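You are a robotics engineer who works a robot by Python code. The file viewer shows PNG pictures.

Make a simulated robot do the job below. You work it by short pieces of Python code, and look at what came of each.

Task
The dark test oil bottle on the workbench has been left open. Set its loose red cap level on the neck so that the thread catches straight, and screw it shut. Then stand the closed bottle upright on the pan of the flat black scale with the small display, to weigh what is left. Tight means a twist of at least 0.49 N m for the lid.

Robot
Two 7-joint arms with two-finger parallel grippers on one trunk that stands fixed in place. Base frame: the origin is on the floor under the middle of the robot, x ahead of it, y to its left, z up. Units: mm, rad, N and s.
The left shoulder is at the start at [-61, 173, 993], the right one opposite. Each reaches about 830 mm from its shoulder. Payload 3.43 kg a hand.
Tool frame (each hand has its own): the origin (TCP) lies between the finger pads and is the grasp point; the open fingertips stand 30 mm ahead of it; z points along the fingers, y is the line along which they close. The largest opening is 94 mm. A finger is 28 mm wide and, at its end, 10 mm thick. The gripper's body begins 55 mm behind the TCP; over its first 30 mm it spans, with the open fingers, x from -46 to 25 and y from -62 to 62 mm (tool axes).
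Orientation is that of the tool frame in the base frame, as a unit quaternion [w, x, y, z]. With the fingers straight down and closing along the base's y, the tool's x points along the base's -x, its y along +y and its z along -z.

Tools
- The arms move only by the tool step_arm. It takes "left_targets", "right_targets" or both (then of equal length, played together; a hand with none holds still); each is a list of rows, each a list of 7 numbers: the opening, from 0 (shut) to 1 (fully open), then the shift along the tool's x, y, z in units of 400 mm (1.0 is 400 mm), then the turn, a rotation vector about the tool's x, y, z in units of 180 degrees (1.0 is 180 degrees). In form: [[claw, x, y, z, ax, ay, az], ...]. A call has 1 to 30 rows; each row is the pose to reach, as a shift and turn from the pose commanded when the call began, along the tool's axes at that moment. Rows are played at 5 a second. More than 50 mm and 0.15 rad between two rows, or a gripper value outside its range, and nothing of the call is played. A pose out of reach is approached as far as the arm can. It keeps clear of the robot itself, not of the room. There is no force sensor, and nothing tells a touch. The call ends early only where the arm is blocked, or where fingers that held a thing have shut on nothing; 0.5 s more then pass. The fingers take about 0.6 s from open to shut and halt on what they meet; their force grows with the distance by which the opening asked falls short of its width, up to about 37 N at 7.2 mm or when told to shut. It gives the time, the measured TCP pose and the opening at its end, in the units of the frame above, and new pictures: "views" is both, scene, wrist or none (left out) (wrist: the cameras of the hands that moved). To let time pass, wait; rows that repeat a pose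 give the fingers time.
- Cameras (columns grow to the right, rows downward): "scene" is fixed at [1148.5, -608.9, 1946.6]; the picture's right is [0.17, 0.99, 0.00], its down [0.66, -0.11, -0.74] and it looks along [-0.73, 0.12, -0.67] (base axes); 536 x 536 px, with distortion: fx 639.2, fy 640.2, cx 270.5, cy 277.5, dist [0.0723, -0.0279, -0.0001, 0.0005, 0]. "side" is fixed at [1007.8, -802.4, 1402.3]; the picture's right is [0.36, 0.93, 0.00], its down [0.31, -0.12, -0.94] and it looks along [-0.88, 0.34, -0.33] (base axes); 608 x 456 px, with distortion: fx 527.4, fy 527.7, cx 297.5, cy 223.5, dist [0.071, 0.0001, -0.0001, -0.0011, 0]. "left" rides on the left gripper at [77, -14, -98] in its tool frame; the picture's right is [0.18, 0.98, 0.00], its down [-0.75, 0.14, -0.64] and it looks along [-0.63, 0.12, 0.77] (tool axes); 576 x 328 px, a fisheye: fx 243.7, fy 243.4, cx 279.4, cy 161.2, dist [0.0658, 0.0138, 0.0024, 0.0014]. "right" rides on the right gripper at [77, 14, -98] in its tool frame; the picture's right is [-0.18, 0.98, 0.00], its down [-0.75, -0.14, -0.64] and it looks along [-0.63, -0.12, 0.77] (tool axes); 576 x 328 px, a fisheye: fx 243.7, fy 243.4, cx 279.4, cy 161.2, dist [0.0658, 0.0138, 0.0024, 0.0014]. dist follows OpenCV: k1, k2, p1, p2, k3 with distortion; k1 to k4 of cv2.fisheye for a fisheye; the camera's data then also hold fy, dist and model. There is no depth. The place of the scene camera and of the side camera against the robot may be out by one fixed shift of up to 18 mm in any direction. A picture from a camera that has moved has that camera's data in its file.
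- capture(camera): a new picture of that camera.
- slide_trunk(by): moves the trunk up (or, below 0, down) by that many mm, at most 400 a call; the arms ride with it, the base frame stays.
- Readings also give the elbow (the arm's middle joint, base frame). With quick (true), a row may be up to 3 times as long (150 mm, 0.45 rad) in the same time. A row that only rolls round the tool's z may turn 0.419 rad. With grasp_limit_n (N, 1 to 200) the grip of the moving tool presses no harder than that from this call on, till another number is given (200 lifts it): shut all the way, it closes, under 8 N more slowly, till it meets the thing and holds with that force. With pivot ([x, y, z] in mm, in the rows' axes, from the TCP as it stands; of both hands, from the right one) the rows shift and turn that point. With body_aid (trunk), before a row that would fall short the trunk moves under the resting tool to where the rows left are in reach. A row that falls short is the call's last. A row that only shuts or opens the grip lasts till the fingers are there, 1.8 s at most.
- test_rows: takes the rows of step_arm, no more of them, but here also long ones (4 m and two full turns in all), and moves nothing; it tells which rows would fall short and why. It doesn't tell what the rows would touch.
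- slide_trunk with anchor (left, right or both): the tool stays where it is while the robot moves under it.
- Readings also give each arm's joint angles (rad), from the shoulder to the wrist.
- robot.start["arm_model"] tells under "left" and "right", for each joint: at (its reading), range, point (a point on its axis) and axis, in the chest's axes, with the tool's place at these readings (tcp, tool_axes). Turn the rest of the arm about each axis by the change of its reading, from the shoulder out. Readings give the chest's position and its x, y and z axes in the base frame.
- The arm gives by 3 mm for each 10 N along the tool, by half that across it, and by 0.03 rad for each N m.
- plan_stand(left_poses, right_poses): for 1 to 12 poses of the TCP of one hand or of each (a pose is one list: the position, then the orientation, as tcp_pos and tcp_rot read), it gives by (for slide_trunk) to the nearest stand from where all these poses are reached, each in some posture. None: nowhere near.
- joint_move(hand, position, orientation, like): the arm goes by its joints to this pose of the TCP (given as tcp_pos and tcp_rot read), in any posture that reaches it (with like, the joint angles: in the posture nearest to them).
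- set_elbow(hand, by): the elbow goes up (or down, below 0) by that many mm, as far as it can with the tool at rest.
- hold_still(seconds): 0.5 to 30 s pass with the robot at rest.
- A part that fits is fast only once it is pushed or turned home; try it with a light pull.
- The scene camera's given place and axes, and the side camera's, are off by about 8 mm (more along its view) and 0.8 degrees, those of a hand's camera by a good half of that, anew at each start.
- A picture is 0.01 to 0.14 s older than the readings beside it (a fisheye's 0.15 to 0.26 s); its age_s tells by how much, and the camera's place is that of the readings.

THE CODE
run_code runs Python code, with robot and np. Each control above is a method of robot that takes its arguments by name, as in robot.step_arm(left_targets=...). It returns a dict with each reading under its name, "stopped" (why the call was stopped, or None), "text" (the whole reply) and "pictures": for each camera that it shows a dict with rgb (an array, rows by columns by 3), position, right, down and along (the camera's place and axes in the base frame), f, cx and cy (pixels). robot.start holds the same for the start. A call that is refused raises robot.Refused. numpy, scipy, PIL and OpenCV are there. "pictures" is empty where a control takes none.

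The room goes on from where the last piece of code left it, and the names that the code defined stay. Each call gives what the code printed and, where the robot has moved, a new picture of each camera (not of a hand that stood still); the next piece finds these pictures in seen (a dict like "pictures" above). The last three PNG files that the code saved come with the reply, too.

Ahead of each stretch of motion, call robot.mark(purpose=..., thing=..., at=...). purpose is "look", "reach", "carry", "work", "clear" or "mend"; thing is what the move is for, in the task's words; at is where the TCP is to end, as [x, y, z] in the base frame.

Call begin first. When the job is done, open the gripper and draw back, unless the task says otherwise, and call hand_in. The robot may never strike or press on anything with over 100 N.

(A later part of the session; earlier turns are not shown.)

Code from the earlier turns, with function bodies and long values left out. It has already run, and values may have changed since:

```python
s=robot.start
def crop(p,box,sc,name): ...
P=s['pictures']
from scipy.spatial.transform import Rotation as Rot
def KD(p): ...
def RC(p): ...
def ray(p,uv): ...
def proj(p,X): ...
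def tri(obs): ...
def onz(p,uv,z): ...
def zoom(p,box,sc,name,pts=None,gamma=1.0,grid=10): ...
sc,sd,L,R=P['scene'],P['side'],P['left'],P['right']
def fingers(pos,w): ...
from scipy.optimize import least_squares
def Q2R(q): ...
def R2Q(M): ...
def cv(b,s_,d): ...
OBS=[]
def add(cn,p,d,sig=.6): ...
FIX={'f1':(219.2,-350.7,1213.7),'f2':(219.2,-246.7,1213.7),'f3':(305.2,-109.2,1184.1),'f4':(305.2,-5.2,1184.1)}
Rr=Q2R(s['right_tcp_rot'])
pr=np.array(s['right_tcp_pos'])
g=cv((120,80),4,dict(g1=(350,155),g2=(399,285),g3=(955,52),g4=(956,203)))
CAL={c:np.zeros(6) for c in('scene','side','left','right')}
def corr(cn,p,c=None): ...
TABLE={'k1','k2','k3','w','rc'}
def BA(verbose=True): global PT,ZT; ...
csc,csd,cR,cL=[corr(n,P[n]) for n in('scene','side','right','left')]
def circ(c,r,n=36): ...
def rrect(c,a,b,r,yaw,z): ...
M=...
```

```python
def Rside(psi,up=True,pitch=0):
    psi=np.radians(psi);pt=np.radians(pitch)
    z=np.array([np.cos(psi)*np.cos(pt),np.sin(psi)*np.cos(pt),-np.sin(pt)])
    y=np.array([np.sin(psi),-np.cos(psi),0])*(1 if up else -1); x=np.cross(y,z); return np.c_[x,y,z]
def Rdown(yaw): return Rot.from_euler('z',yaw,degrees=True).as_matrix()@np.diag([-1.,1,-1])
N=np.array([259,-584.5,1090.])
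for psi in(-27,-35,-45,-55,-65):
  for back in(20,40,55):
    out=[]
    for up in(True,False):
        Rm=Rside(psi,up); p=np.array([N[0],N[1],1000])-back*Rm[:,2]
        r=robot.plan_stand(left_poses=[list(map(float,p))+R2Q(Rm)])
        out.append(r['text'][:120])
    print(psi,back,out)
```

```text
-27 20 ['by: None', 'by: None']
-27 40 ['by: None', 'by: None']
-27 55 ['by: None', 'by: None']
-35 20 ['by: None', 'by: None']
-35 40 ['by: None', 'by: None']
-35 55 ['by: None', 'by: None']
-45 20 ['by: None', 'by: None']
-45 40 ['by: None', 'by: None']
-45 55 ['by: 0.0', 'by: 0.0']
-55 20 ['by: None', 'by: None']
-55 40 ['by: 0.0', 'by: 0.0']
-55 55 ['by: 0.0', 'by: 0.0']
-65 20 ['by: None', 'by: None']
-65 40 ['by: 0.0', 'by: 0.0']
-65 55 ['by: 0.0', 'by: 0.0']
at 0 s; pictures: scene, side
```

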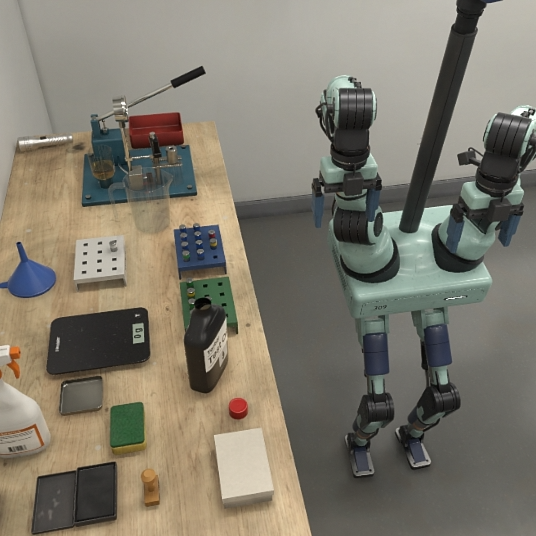

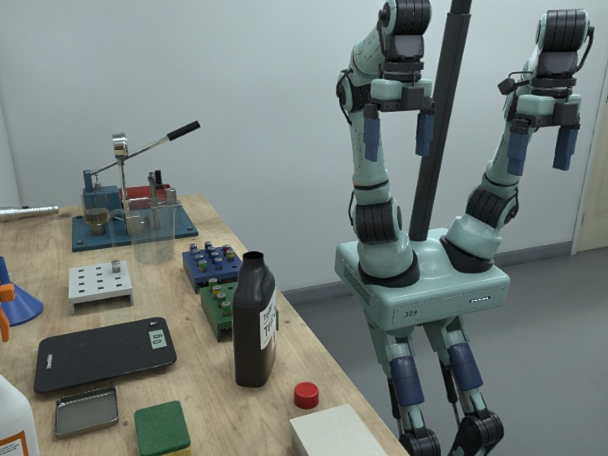

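```python
AM=s['arm_model']; ST=dict(s)
def FK(h,q,st=None):
    st=st or ST; m=AM[h]; Rm=np.eye(3); t=np.zeros(3); pts=[]
    for i in range(7):
        p=np.array(m['point'][i]);a=np.array(m['axis'][i]);a/=np.linalg.norm(a)
        pts.append(Rm@p+t)
        Ri=Rot.from_rotvec(a*(q[i]-m['at'][i])).as_matrix(); t=Rm@(p-Ri@p)+t; Rm=Rm@Ri
    C=np.array(st['chest axes']).T;c=np.array(st['chest position'])
    return C@(Rm@np.array(m['tcp'])+t)+c, C@Rm@np.array(m['tool_axes']).T, np.array(pts)@C.T+c
def IK(h,p,Rm,q0,st=None,w=1.):
    rg=np.array(AM[h]['range']); q0=np.clip(q0,rg[:,0]+1e-3,rg[:,1]-1e-3)
    def f(q):
        a,b,_=FK(h,q,st); return np.r_[a-p,200*Rot.from_matrix(b@Rm.T).as_rotvec(),w*(q-q0)]
    o=least_squares(f,q0,bounds=(rg[:,0],rg[:,1])); return o.x,np.linalg.norm(o.fun[:6])
print(FK('right',s['right_joint angles'])[0],FK('left',s['left_joint angles'])[0])
def pose(p,Rm): return [float(v) for v in p]+R2Q(Rm)
q=np.array(s['right_joint angles'])
for p,y in[((290,-420,1150),60),((368,-538,980),120),((368,-538,917),120),((330,-553,1140),120),((259,-584.5,1140),120),((259,-584.5,1105),120)]:
    q,e=IK('right',np.array(p),Rdown(y),q); print(p,q.round(2),round(e,1),FK('right',q)[2][3].round(),robot.plan_stand(right_poses=[pose(p,Rdown(y))])['text'])
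for psi in(-50,-55,-60,-65,-70,-75,-80,-85):
    o=[]
    for back in (25,30,35,40):
        Rm=Rside(psi,True); p=np.array([N[0],N[1],1000])-back*Rm[:,2]
        o.append(robot.plan_stand(left_poses=[pose(p,Rm)],right_poses=[pose((259,-584.5,1105),Rdown(0))])['text'])
    print(psi,o)
print(robot.plan_stand(right_poses=[pose((135,-815,1125),Rdown(-60))])['text'])
```

```text
[ 205.58556244 -298.92674299 1245.27636712] [ 291.24640762  -57.00867438 1215.13992464]
(290, -420, 1150) [ 0.72  0.04  0.44  1.13 -0.31  1.71 -1.43] 0.0 [  26. -300. 1279.] by: 0.0
(368, -538, 980) [ 0.82  0.55  0.51  0.84 -0.51  1.52 -2.58] 0.0 [ 111. -384. 1169.] by: None
(368, -538, 917) [ 0.86  0.57  0.5   1.   -0.52  1.34 -2.54] 0.0 [ 108. -394. 1161.] by: 0.0
(330, -553, 1140) [ 0.65  0.55  0.47  0.23 -0.61  1.99 -2.79] 18.7 [ 132. -362. 1172.] by: None
(259, -584.5, 1140) [ 0.76  0.48 -0.01  0.28 -0.15  2.01 -2.98] 3.7 [  99. -382. 1183.] by: None
(259, -584.5, 1105) [ 0.77  0.35 -0.01  0.66 -0.14  1.78 -2.95] 0.0 [  76. -367. 1214.] by: None
-50 ['by: None', 'by: None', 'by: None', 'by: None']
-55 ['by: None', 'by: None', 'by: None', 'by: None']
-60 ['by: None', 'by: None', 'by: None', 'by: None']
-65 ['by: None', 'by: None', 'by: None', 'by: None']
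-70 ['by: None', 'by: None', 'by: None', 'by: None']
-75 ['by: None', 'by: None', 'by: None', 'by: None']
-80 ['by: None', 'by: None', 'by: None', 'by: None']
-85 ['by: None', 'by: None', 'by: None', 'by: None']
by: None
at 0 s; pictures: scene, side
```

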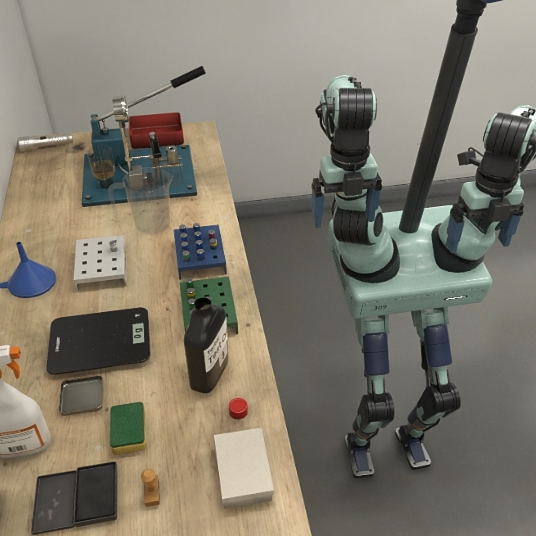

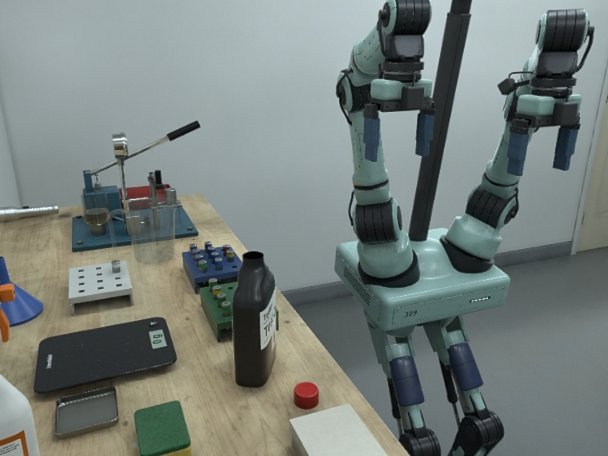

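```python
CMD={h:(np.array(s[h+'_tcp_pos'],float),Q2R(s[h+'_tcp_rot'])) for h in('left','right')}
def row(h,p,Rm,g):
    p0,R0=CMD[h]
    return [float(g)]+[float(v) for v in R0.T@(np.array(p)-p0)/400]+[float(v) for v in Rot.from_matrix(R0.T@Rm).as_rotvec()/np.pi]
def T(h,L_):
    try: return robot.test_rows(**{h+'_targets':[row(h,p,Rm,1) for p,Rm in L_]})['text']
    except robot.Refused as e: return 'REF '+str(e)
for y in(0,60,100):
    print(y,T('right',[((240,-450,1160),Rdown(y/2)),((259,-584.5,1100),Rdown(y)),((259,-584.5,1110),Rdown(y)),((259,-584.5,1120),Rdown(y)),((259,-584.5,1130),Rdown(y)),((259,-584.5,1140),Rdown(y))]))
for z in(1090,1105,1120,1130,1140): print(z,[robot.plan_stand(right_poses=[pose((259,-584.5,z),Rdown(y))])['text'] for y in(-150,-50,0,60,100)])
```

```text
0 right hand would fall short: row 6 (row 6: joint 6 at its end (1 is at the shoulder); short by 7.0 mm and 0.0 rad; the last pose is in reach with the trunk moved by 50.0 mm; with body_aid the robot looks for a place from which the rows are in reach)
60 right hand would fall short: row 6 (row 6: joint 6 at its end (1 is at the shoulder); short by 7.0 mm and 0.0 rad; the last pose is in reach with the trunk moved by 50.0 mm; with body_aid the robot looks for a place from which the rows are in reach)
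100 right hand would fall short: row 6 (row 6: joint 6 at its end (1 is at the shoulder); short by 9.0 mm and 0.0 rad; the last pose is in reach with the trunk moved by 50.0 mm; with body_aid the robot looks for a place from which the rows are in reach)
1090 ['by: None', 'by: None', 'by: None', 'by: None', 'by: None']
1105 ['by: None', 'by: None', 'by: None', 'by: None', 'by: None']
1120 ['by: None', 'by: None', 'by: None', 'by: None', 'by: None']
1130 ['by: None', 'by: None', 'by: None', 'by: None', 'by: None']
1140 ['by: None', 'by: None', 'by: None', 'by: None', 'by: None']
at 0 s; pictures: scene, side
```

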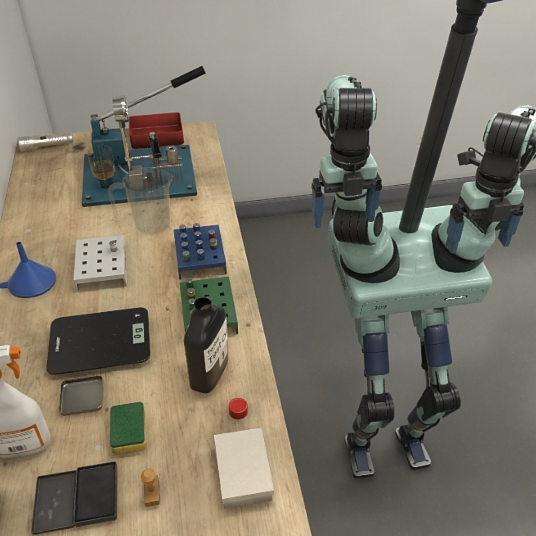

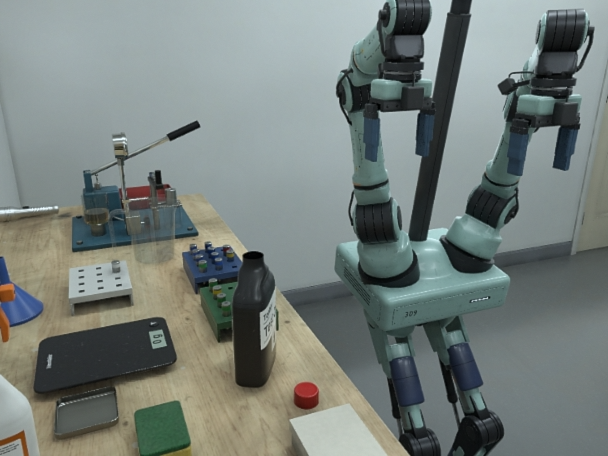

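```python
def T2(Ll,Lr):
    try: return robot.test_rows(left_targets=[row('left',p,Rm,1) for p,Rm in Ll],right_targets=[row('right',p,Rm,1) for p,Rm in Lr])['text']
    except robot.Refused as e: return 'REF '+str(e)
def hold(psi,back,z,up=True,pitch=0):
    Rm=Rside(psi,up,pitch); return (np.array([N[0],N[1],z])-back*Rside(psi)[:,2],Rm)
for up in(True,False):
  for psi in(-50,-60,-70,-80):
    Ll=[CMD['left'],CMD['left']]
    if up: Ll+=[((260,-130,1170),Rside(30,True,75)),((230,-250,1100),Rside(-30,True,45))]
    else: Ll+=[((260,-130,1170),Rside(-30,False,75)),((230,-250,1100),Rside(psi,False,45))]
    Ll+=[hold(psi,b,1005,up) for b in(150,100,60,45,40,35,30,25,20)]
    Lr=[((240,-450,1160),Rdown(-30))]+[((259,-584.5,1110),Rdown(-120))]*(len(Ll)-1)
    print(up,psi,T2(Ll,Lr)[:600])
print('edge',[onz(csc,u,882) for u in[(249.5,270),(262,331),(289,438)]])
print('rail',tri([(csc,(324.5,192)),(csd,(381,111.3))]), 'teal', tri([(csc,(324,173)),(csd,(383,80))]))
```

```text
True -50 left hand would fall short: row 4, 5, 6, 7, 8, 9, 10, 11, 12, 13 (row 4: the arm would meet the robot's body; short by 14.0 mm and 0.489 rad; another posture of the arm reaches the last pose; with body_aid the robot looks for a place from which the rows are in reach)
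True -60 left hand would fall short: row 4, 5, 6, 7, 8, 9, 10, 11, 12, 13 (row 4: the arm would meet the robot's body; short by 14.0 mm and 0.489 rad; another posture of the arm reaches the last pose; with body_aid the robot looks for a place from which the rows are in reach)
True -70 left hand would fall short: row 4, 5, 6, 7, 8, 9, 10, 11, 12, 13 (row 4: the arm would meet the robot's body; short by 14.0 mm and 0.489 rad; another posture of the arm reaches the last pose; with body_aid the robot looks for a place from which the rows are in reach)
True -80 left hand would fall short: row 4, 5 (row 4: the arm would meet the robot's body; short by 14.0 mm and 0.489 rad; another posture of the arm reaches the last pose; with body_aid the robot looks for a place from which the rows are in reach)
False -50 left hand would fall short: row 5, 6, 7, 8, 9, 10, 11, 12, 13 (row 5: the arm would meet the other arm; short by 118.0 mm and 0.384 rad; another posture of the arm reaches the last pose; with body_aid the robot looks for a place from which the rows are in reach)
False -60 every row is in reach
False -70 every row is in reach
False -80 every row is in reach
edge [array([ -53.5, -448.2,  882. ]), array([ 160.5, -452.2,  882. ]), array([ 451.1, -447.8,  882. ])]
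rail (array([ 226.4, -344.8, 1297.7]), [0.5, 0.5]) teal (array([ 241.4, -352.7, 1348.6]), [0.9, 0.9])
at 0 s; pictures: scene, side
```

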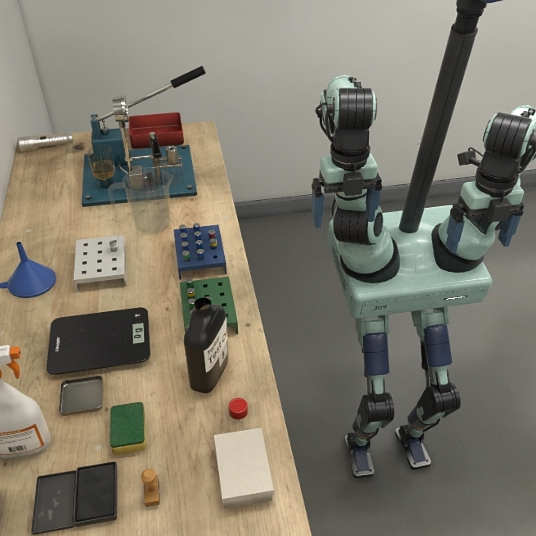

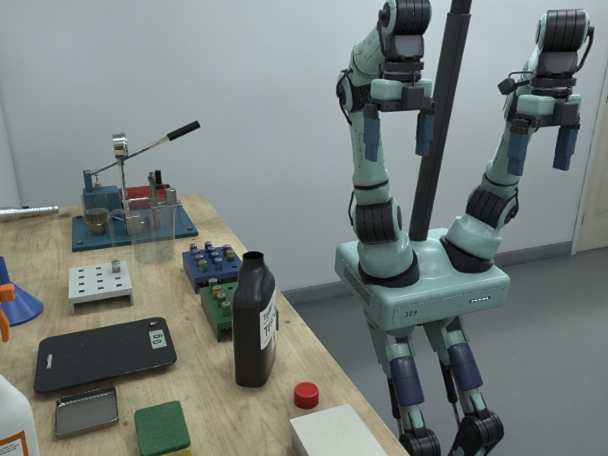

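```python
from scipy.interpolate import CubicSpline, PchipInterpolator
def ease(n,a=.25):
    t=np.linspace(0,1,n+1)[1:]; v=1/(1-a)
    return np.where(t<a,v*t*t/(2*a),np.where(t>1-a,1-v*(1-t)**2/(2*a),v*(t-a/2)))
def curve(W,u):
    W=np.array(W,float); d=np.r_[0,np.cumsum(np.linalg.norm(np.diff(W[:,:3],axis=0),axis=1))]; return PchipInterpolator(d/d[-1],W)(u)
def steps(h,L_):
    prev=CMD[h];m=[0,0]
    for p,Rm,g in L_:
        m=[max(m[0],np.linalg.norm(p-prev[0])),max(m[1],Rot.from_matrix(prev[1].T@Rm).magnitude())];prev=(p,Rm)
    return np.round(m,3)
def yawof(Rm): return np.degrees(np.arctan2(-Rm[1,0],-Rm[0,0]))
def rep(r,hs=('right',)):
    for h in hs:
        p=np.array(r[h+'_tcp_pos']);Rm=Q2R(r[h+'_tcp_rot'])
        print(h,'pos',p,'err',(p-CMD[h][0]).round(1),'roterr(base)',Rot.from_matrix(Rm@CMD[h][1].T).as_rotvec().round(4),'w',r[h+'_width'],'q',r[h+'_joint angles'])
    print('t',r['clock'],'stopped',r['stopped'],'chest',r['chest position'])
def go(right=None,left=None,test=False,**kw):
    global ST
    a={h+'_targets':[row(h,*x) for x in L_] for h,L_ in(('right',right),('left',left)) if L_}
    if test:
        print([steps(h,L_) for h,L_ in(('right',right),('left',left)) if L_]); t=robot.test_rows(**a)['text']; print(t); return t.startswith('every')
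    r=robot.step_arm(**a,**kw); hs=[]
    for h,L_ in(('right',right),('left',left)):
        if L_: CMD[h]=(np.array(L_[-1][0],float),L_[-1][1]); hs.append(h)
    ST={**ST,**r}; rep(ST,hs)
    if r['stopped']: print(r['text'])
    return r
u=ease(20,.2)
W=curve([CMD['right'][0],(340,-495,1075),(368,-537.5,975)],u)
path=[(W[i],Rdown(110*min(1,u[i]/.85)),1-.36*u[i]) for i in range(len(u))]
if go(right=path,test=True):
    robot.mark(purpose='reach',thing='red cap',at=[368,-537.5,916])
    r=go(right=path)
```

```text
[array([27.054,  0.141])]
every row is in reach
right pos [ 369.1 -537.6  974.5] err [ 1.1 -0.1 -0.5] roterr(base) [-0.001   0.0056  0.0008] w 60.8 q [0.733, 0.525, 0.325, 0.853, -0.401, 1.484, -2.447]
t 4.5 stopped None chest [-91.9, 0.1, 998.8]
at 4 s; pictures: scene, right, side
```

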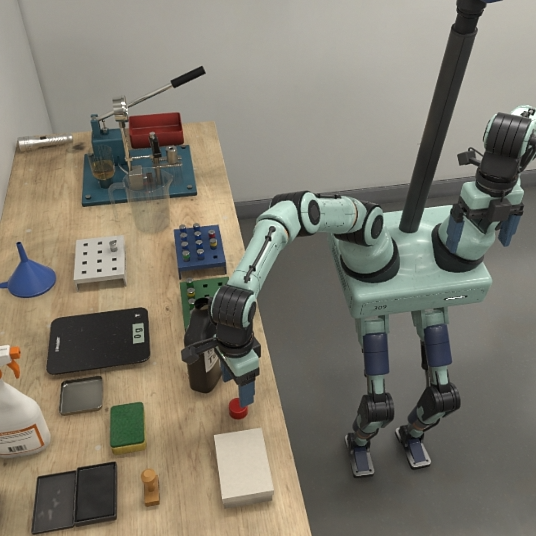

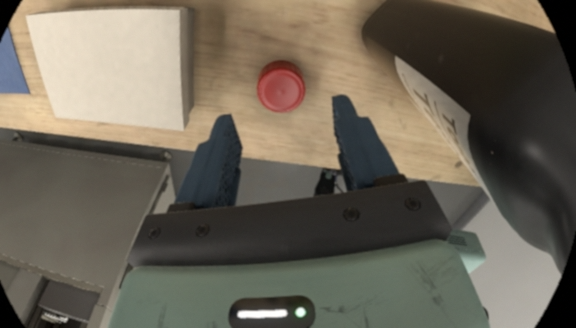

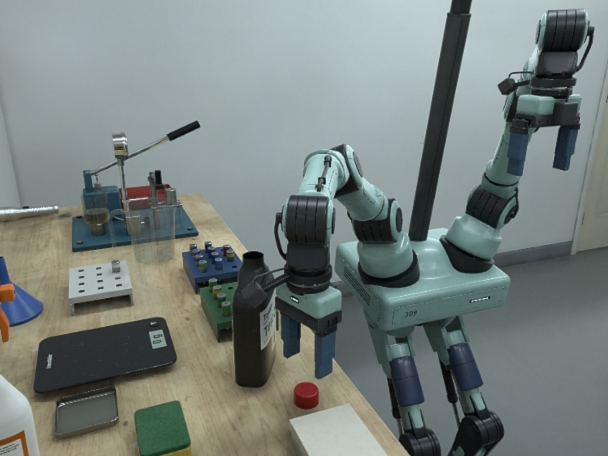

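```python
P1=dict(seen); S1=dict(ST)
def tool(st,h='right'): return np.array(st[h+'_tcp_pos']),Q2R(st[h+'_tcp_rot'])
def tips(st,h='right'):
    p,Rm=tool(st,h);w=st[h+'_width']; return np.array([p+Rm@[a,b*(w/2+t),30] for a in(-14,14) for b in(-1,1) for t in(0,10)])
M=np.r_[tips(S1),circ(PT['cap'],18.7),circ(PT['cap']-[0,0,21],18.7),[PT[k] for k in 'ABCD']]
zoom(P1['right'],(160,0,400,160),5,'a.png',proj(corr('right',P1['right']),M),gamma=.7)
zoom(P1['scene'],(205,355,275,430),12,'b.png',proj(csc,M),gamma=.7)
zoom(P1['side'],(260,280,360,415),8,'c.png',proj(csd,M),gamma=.7)
p,Rm=tool(S1)
for uv in[(485,258),(476,233),(449,232),(427,181),(130,262)]:
    o,d=ray(corr('right',P1['right']),uv);o=Rm.T@(o-p);d=Rm.T@d
    print(uv,[(o+d*(x-o[0])/d[0]).round() for x in(25,15,5)])
```

```text
(485, 258) [array([ 25.,  53., -82.]), array([ 15.,  60., -79.]), array([  5.,  68., -75.])]
(476, 233) [array([ 25.,  54., -75.]), array([ 15.,  62., -70.]), array([  5.,  69., -65.])]
(449, 232) [array([ 25.,  47., -73.]), array([ 15.,  53., -68.]), array([  5.,  60., -63.])]
(427, 181) [array([ 25.,  49., -55.]), array([ 15.,  55., -47.]), array([  5.,  62., -38.])]
(130, 262) [array([ 25., -41., -74.]), array([ 15., -51., -68.]), array([  5., -61., -63.])]
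at 4 s; pictures: a.png, b.png, c.png
```

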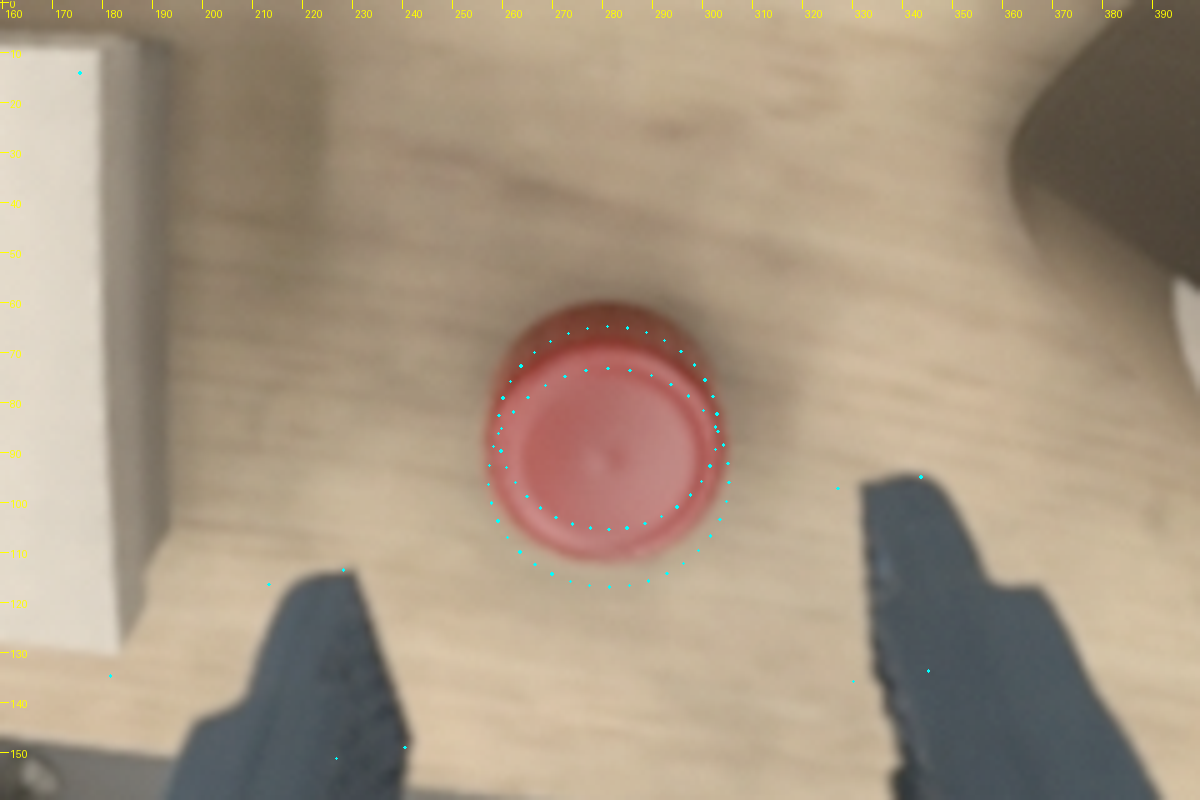

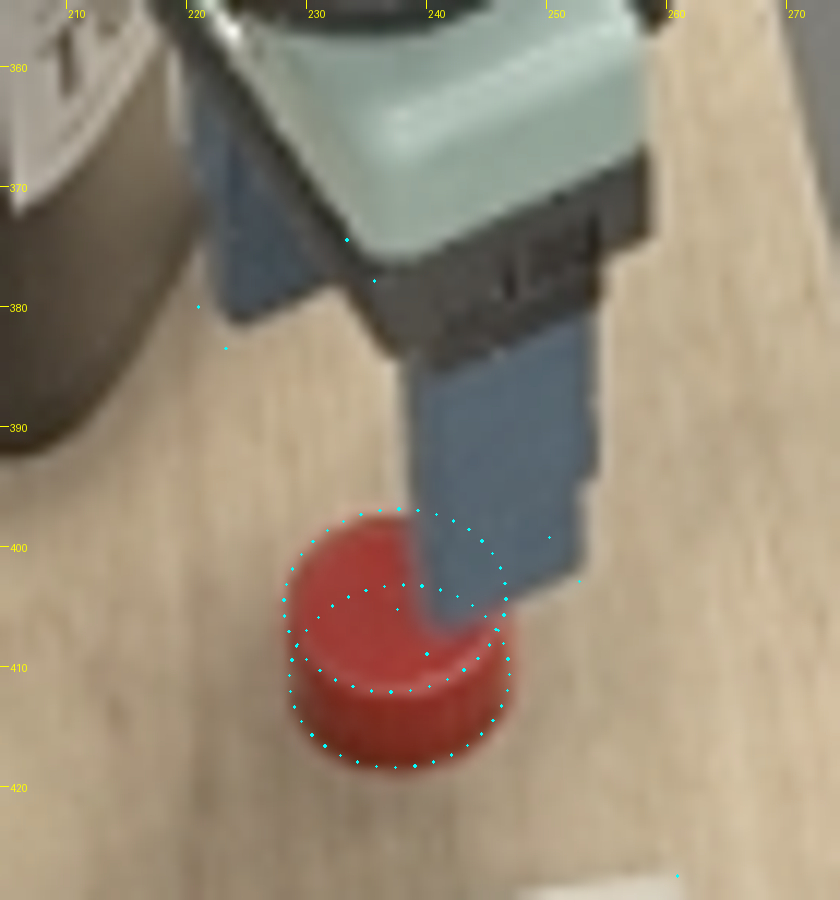

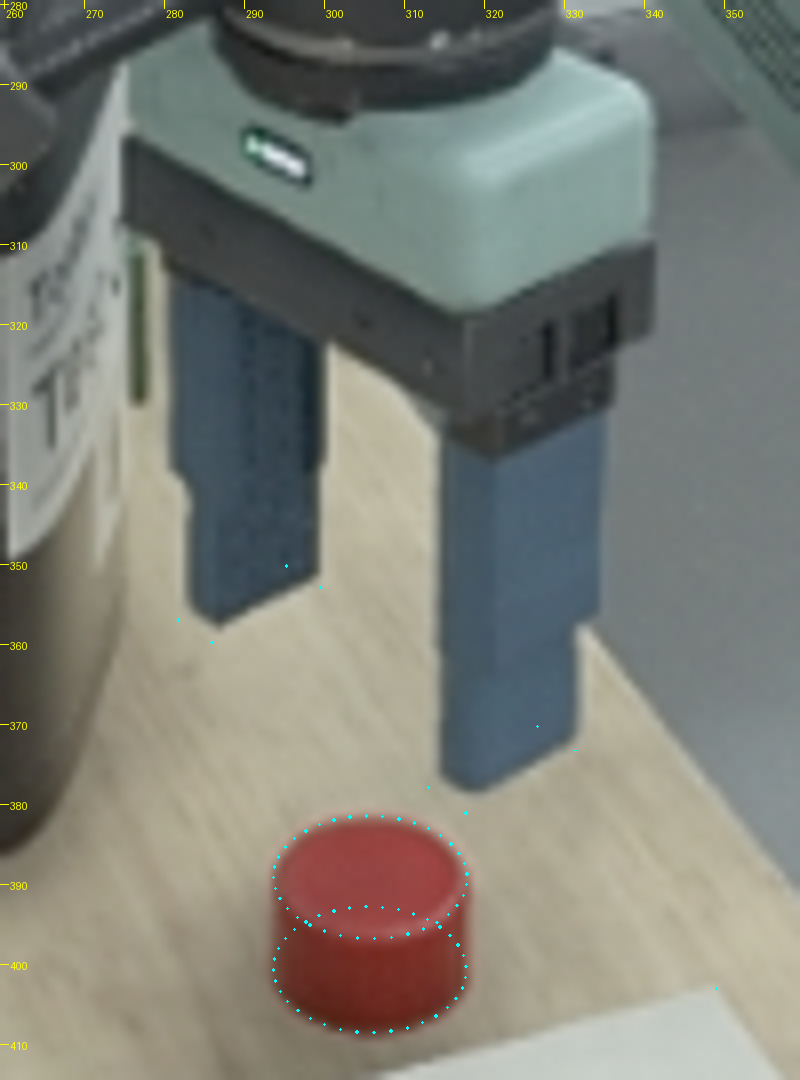

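```python
p,Rm=tool(S1);w=S1['right_width']/2
for n,t in dict(h1=(13,w,30),h2=(-13,w,30),h3=(0,-w-9.5,30),h4=(13,-w,30),h5=(-13,-w,30)).items(): FIX[n]=p+Rm@np.array(t)
add('side',P1['side'],cv((260,280),8,dict(h1=(219,626),h2=(319,576),h3=(529,767),h4=(440,775))),.5)
add('scene',P1['scene'],cv((205,355),12,dict(h1=(238,326),h3=(515,603))),.5)
add('right',P1['right'],cv((160,0),5,dict(h4=(355,570),h5=(412,738),h1=(861,484))),1.2)
add('right',P1['right'],cv((160,0),5,dict(cap=(608,457),A=(100,50),B=(119,654))),.8)
add('right',P1['right'],dict(C=(56.5,117),D=(28.5,12)),1.2)
BA()
M=np.r_[tips(S1),circ(PT['cap'],18.7),circ(PT['cap']-[0,0,21],18.7),[PT[k] for k in 'ABCD'],rrect(PT['neck'],52,27,14,np.radians(-27),ZT),rrect(PT['neck'],52,27,14,np.radians(-27),1020)]
zoom(P1['right'],(0,0,576,328),3,'a.png',proj(corr('right',P1['right']),M),gamma=.7,grid=20)
```

```text
scene [  1.0052  -5.5265 -20.8705  -0.0001   0.0041   0.0064]
side [-2.1485 -9.1969 -6.5397  0.0039  0.0061  0.0032]
left [-0.8458 -0.6689  0.7344  0.0054  0.0017  0.0012]
right [-1.2832  3.3418 -3.3448  0.0054 -0.0025 -0.0018]
table 880.5541673412797 1.4636953418277545
A [ 443.6 -595.2  916.9] [0.7 0.6 0.9]
B [ 443.5 -503.   916.4] [0.6 0.7 0.9]
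C [ 575.6 -503.   916.9] [1.1 1.  1.3]
D [ 574.2 -595.9  915.4] [1.1 1.  1.2]
T [  78.7 -734.4  901.7] [2.  1.5 1.9]
cap [ 369.2 -539.6  898.4] [0.7 0.7 1.2]
d1 [ 102.  -745.4  899.7] [2.  1.4 1.9]
d2 [ 102.4 -721.1  899.5] [1.9 1.4 1.9]
d3 [ 163.2 -721.4  897.4] [1.8 1.3 1.8]
d4 [ 164.1 -745.8  899.4] [1.9 1.3 1.8]
k1 [ 134.1 -483.9  880.6] [1.5 1.1 1.5]
k2 [  48.  -666.3  880.6] [2.5 1.5 1.5]
k3 [ 318.1 -803.8  880.6] [1.9 1.2 1.5]
l1 [ 315.  -595.3 1016.8] [3.2 1.1 2.4]
l2 [ 317.6 -595.   951.3] [3.3 1.1 2.8]
logo [ 135.  -908.6  899.3] [2.4 1.8 2.1]
neck [ 259.6 -586.6 1088.9] [1.2 0.8 1. ]
ng [  99.9 -605.8  946.6] [1.6 1.2 1.6]
ny [  65.1 -605.5  948.1] [1.6 1.3 1.7]
rc [ 158.5 -512.   880.6] [1.5 1.1 1.5]
w [ 212.1 -703.1  880.5] [1.7 1.2 1.5]
res right g1 [ 0.9 -1.3]
res right g2 [ 1.6 -1.5]
res right g3 [ 1.  -0.1]
res right g4 [ 0.8 -1.5]
res right h1 [-3.2  1.3]
res right C [-1.4 -0.5]
at 4 s; pictures: a.png
```

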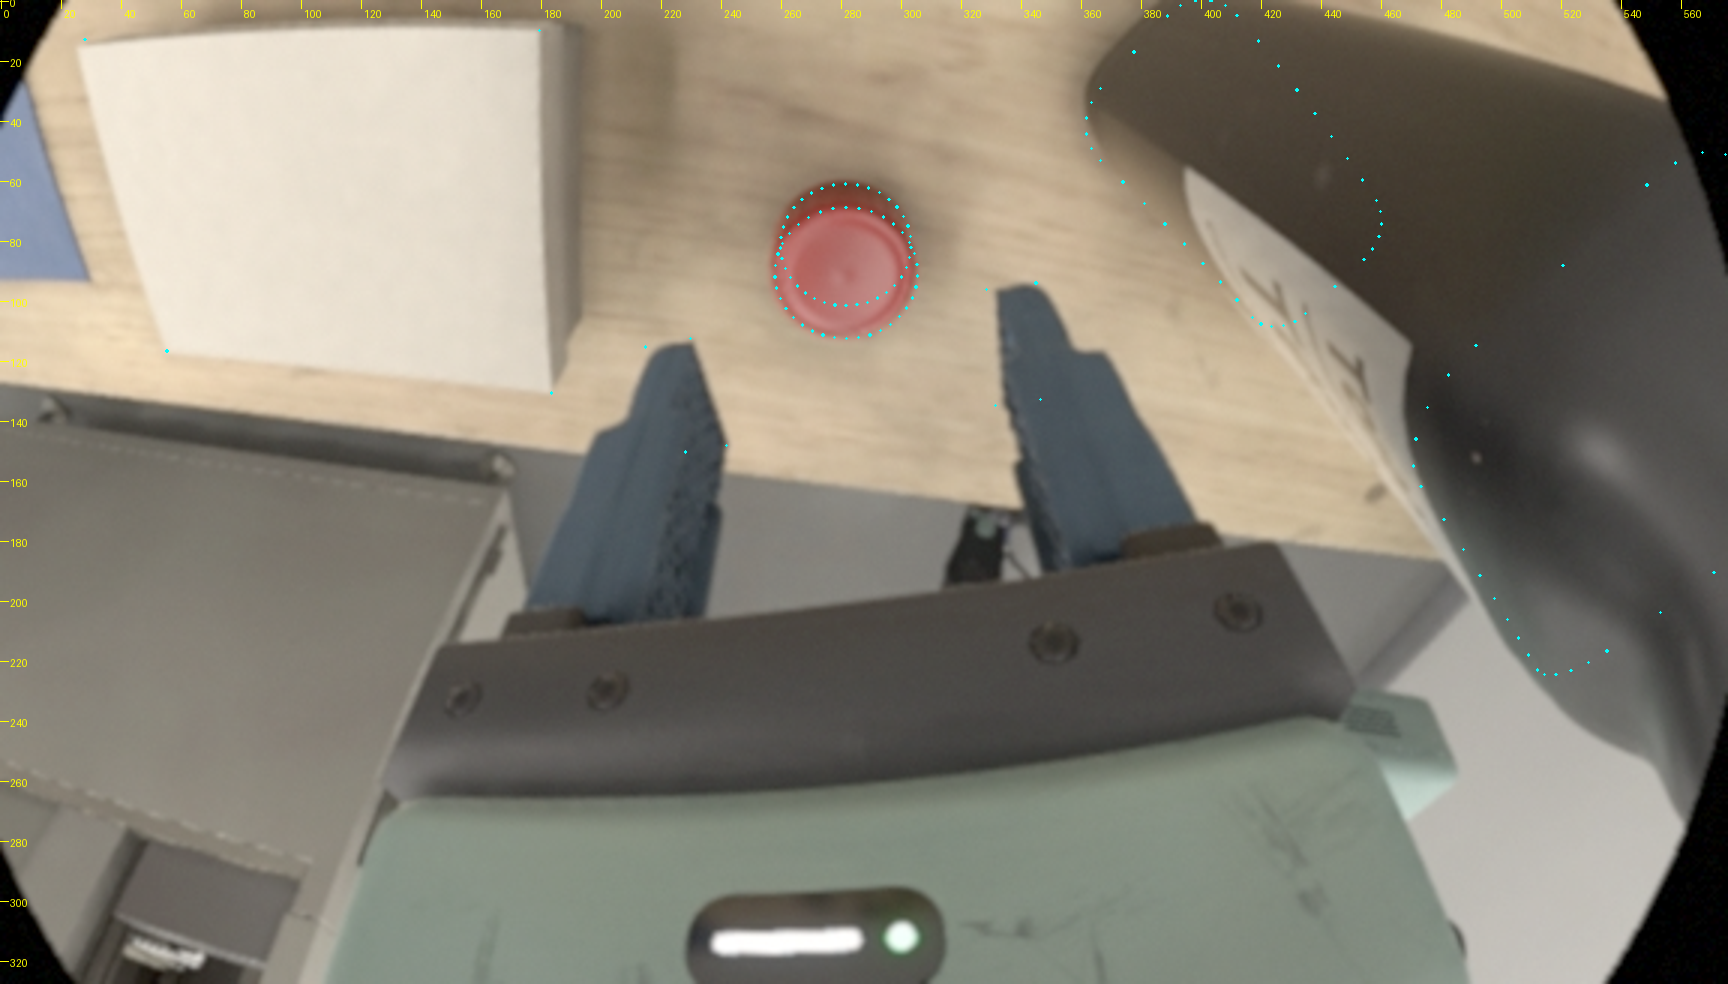

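```python
def line(h,p1,R1,g0,g1,n,a=.3):
    p0,R0=CMD[h]; rv=Rot.from_matrix(R0.T@R1).as_rotvec()
    return [(p0+(np.array(p1)-p0)*u,R0@Rot.from_rotvec(rv*u).as_matrix(),g0+(g1-g0)*u) for u in ease(n,a)]
G=np.array([368.7,-539.6,914.])
robot.mark(purpose='reach',thing='red cap',at=list(map(float,G)))
path=line('right',G,Rdown(110),.64,.55,7)+[(G,Rdown(110),0)]
r=go(right=path)
```

```text
right pos [ 369. -541.  913.] err [ 0.3 -1.4 -1. ] roterr(base) [-0.0023 -0.0033  0.0036] w 38.4 q [0.768, 0.555, 0.314, 0.997, -0.398, 1.306, -2.429]
t 7.1 stopped None chest [-91.9, 0.1, 998.8]
at 7 s; pictures: scene, right, side
```

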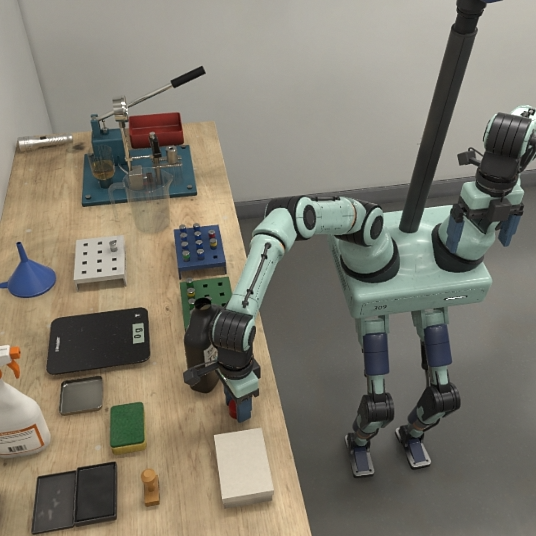

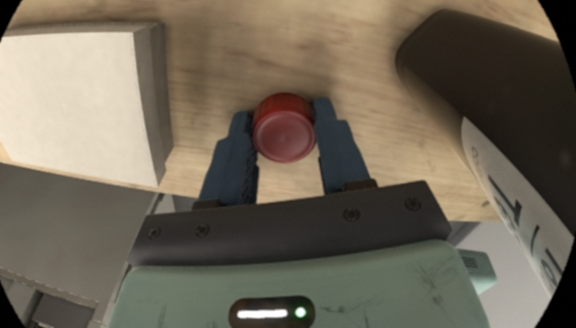

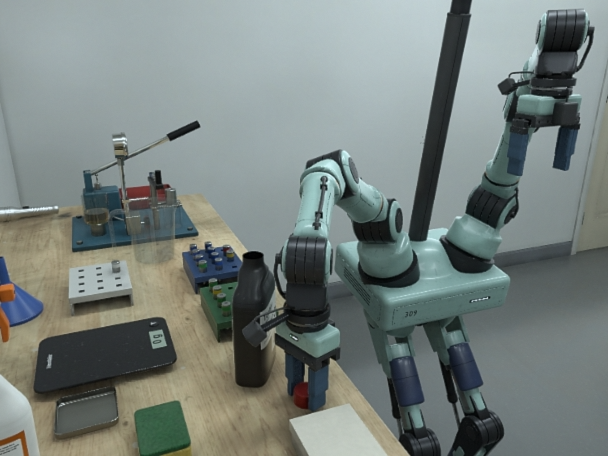

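```python
P2=dict(seen); S2=dict(ST)
csc,csd=corr('scene',sc),corr('side',sd)
M=np.r_[tips(S2),circ(PT['cap'],19.2),circ(PT['cap']-[0,0,21],19.2),[PT[k] for k in 'ABCD'],[PT['cap']]]
zoom(P2['right'],(215,80,355,180),9,'a.png',proj(corr('right',P2['right']),M),gamma=.6)
zoom(P2['scene'],(215,380,265,430),16,'b.png',proj(csc,M),gamma=.7)
zoom(P2['side'],(275,360,340,420),14,'c.png',proj(csd,M),gamma=.7)
```

```text
at 7 s; pictures: a.png, b.png, c.png
```

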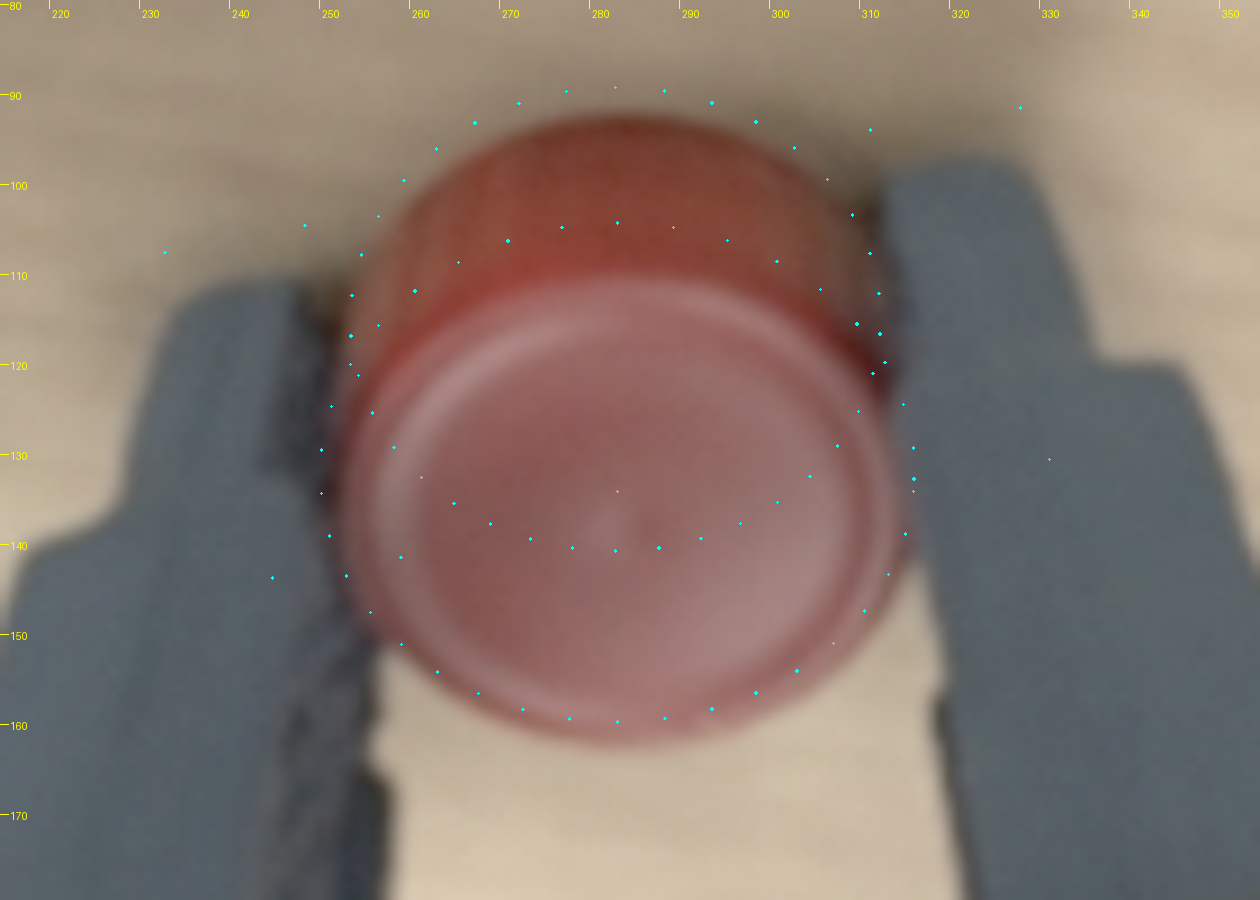

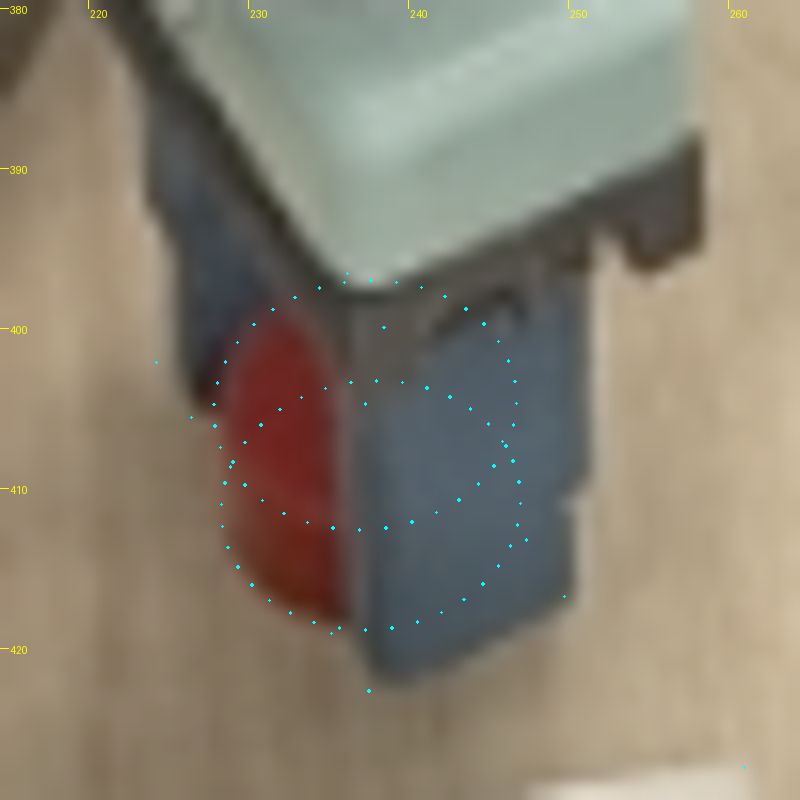

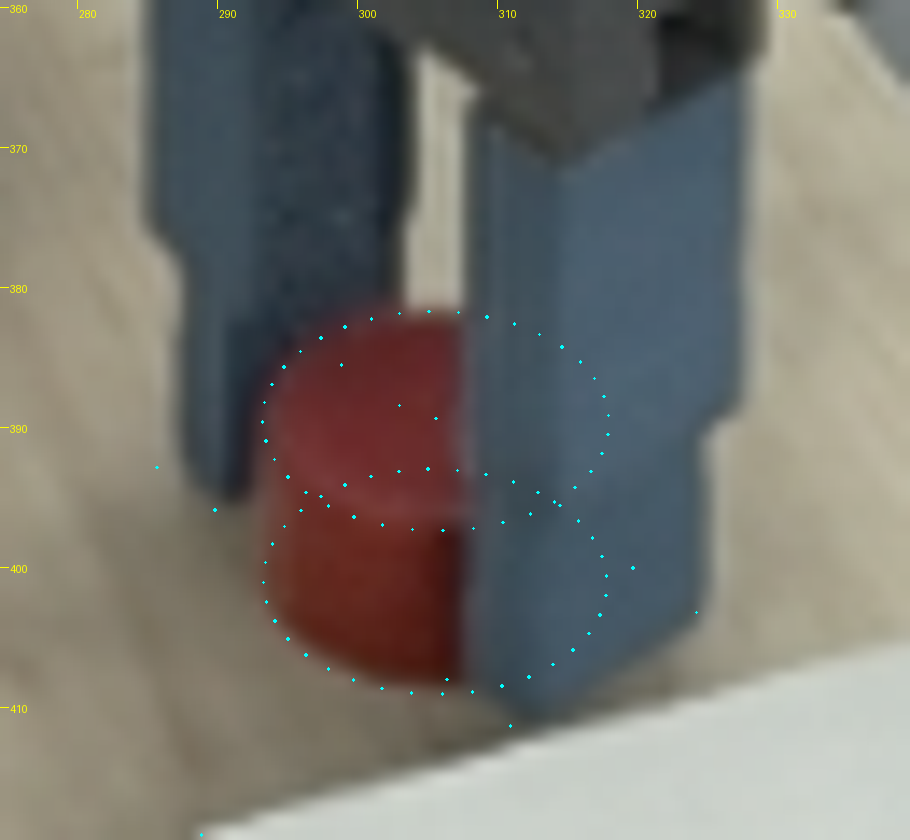

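```python
def rel(pic,st):
    p,Rm=tool(st); return (Rm.T@(pic['position']-p)).round(2), Rot.from_matrix(Rm.T@RC(pic)).as_rotvec().round(4)
print(rel(P['right'],s));print(rel(P1['right'],S1));print(rel(P2['right'],S2))
for i in range(3):
    c=robot.capture(camera='right'); print(c['text'][:300].replace('\n',' | '),rel(c['pictures']['right'],S2))
```

```text
(array([ 77. ,  12.6, -97.3]), array([-0.5052, -0.6102,  1.6742]))
(array([ 77.61,  14.85, -98.1 ]), array([-0.5019, -0.6086,  1.6743]))
(array([ 75.68,  13.33, -99.28]), array([-0.5056, -0.6094,  1.6774]))
taken (array([ 75.68,  13.33, -99.28]), array([-0.5056, -0.6094,  1.6774]))
taken (array([ 75.68,  13.33, -99.28]), array([-0.5056, -0.6094,  1.6774]))
taken (array([ 75.68,  13.33, -99.28]), array([-0.5056, -0.6094,  1.6774]))
at 7 s; pictures: none, as the robot has not moved
```

```python
u=ease(16,.25)
W=curve([CMD['right'][0],(367,-536,990),(345,-526,1070),(298,-532,1126),(243,-562,1142)],u)
path=[(W[i],Rdown(110+5*u[i]),0) for i in range(len(u))]
print(W.round())
ext=[(np.array([251,-574,1138.]),Rdown(115),0),(np.array([259.6,-586.6,1130]),Rdown(115),0),(np.array([259.6,-586.6,1110]),Rdown(115),0)]
if go(right=path+ext,test=True):
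    robot.mark(purpose='carry',thing='red cap',at=[259.6,-586.6,1115])
    r=go(right=path)
```

```text
[[ 369. -540.  917.]
 [ 369. -539.  927.]
 [ 368. -539.  942.]
 [ 368. -538.  964.]
 [ 367. -536.  988.]
 [ 364. -533. 1013.]
 [ 358. -529. 1037.]
 [ 349. -526. 1061.]
 [ 339. -526. 1082.]
 [ 323. -528. 1104.]
 [ 305. -531. 1122.]
 [ 287. -536. 1131.]
 [ 268. -545. 1138.]
 [ 255. -554. 1141.]
 [ 246. -560. 1142.]
 [ 243. -562. 1142.]]
[array([26.748,  0.007])]
every row is in reach
right pos [ 242.8 -562.3 1142.7] err [-0.2 -0.3  0.7] roterr(base) [ 0.0023 -0.0038 -0.006 ] w 38.4 q [0.92, 0.265, 0.3, 0.689, -0.269, 1.848, -2.794]
t 10.8 stopped None chest [-91.8, -0.0, 998.8]
at 11 s; pictures: scene, right, side
```

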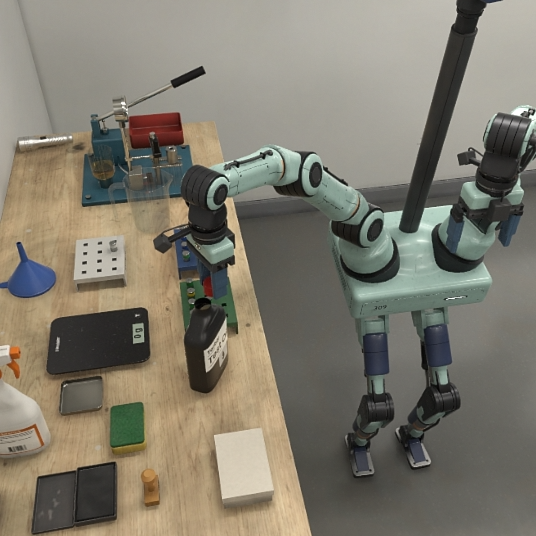

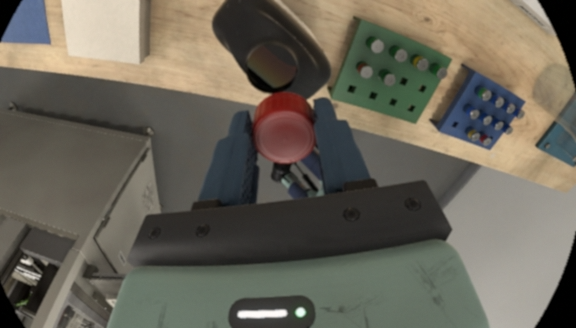

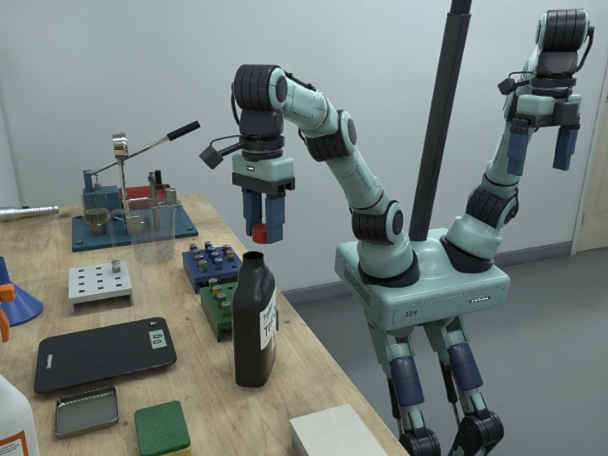

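```python
P3=dict(seen); S3=dict(ST); C3=CMD['right']
print(rel(P3['right'],S3))
def avg(cam,n=8):
    L_=[robot.capture(camera=cam)['pictures'][cam] for i in range(n)]; q=dict(L_[-1]); q['rgb']=np.mean([x['rgb'] for x in L_],0).round().astype(np.uint8); return q
for c in('right','scene','side'): P3[c]=avg(c)
MT=np.array([77,13.7,-98.]); MR=Rot.from_rotvec([-0.5042,-0.6094,1.675]).as_matrix()
def handpic(pic,p,Rm):
    q=dict(pic); q['position']=p+Rm@MT; q['right'],q['down'],q['along']=(Rm@MR).T; return q
def best(pic,st,cmd):
    p1,R1=tool(st); R2=RC(pic)@MR.T; p2=pic['position']-R2@MT
    Rm=Rot.from_matrix([R1,R2,cmd[1],cmd[1]]).mean().as_matrix(); return (p1+p2+2*cmd[0])/4,Rm
B3=best(P3['right'],S3,C3); print(B3[0])
H3=handpic(P3['right'],*B3)
def tp(B,w): return np.array([B[0]+B[1]@[a,b*(w/2+t),30] for a in(-13,13) for b in(-1,1) for t in(0,10)])
M=np.r_[tp(B3,38.4),circ(B3[0]-[0,0,15],18.2),circ(B3[0]-[0,0,35.5],19.2),circ(PT['neck'],15.7)]
zoom(P3['right'],(205,10,355,170),7,'a.png',proj(corr('right',H3),M),gamma=.5)
zoom(P3['scene'],(185,265,240,320),15,'b.png',proj(csc,M),gamma=.7)
zoom(P3['side'],(232,210,295,275),14,'c.png',proj(csd,M),gamma=.7)
```

```text
(array([ 76.53,  13.48, -96.8 ]), array([-0.5063, -0.6076,  1.6756]))
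[ 242.83958328 -562.03930739 1142.04709232]
at 11 s; pictures: a.png, b.png, c.png
```

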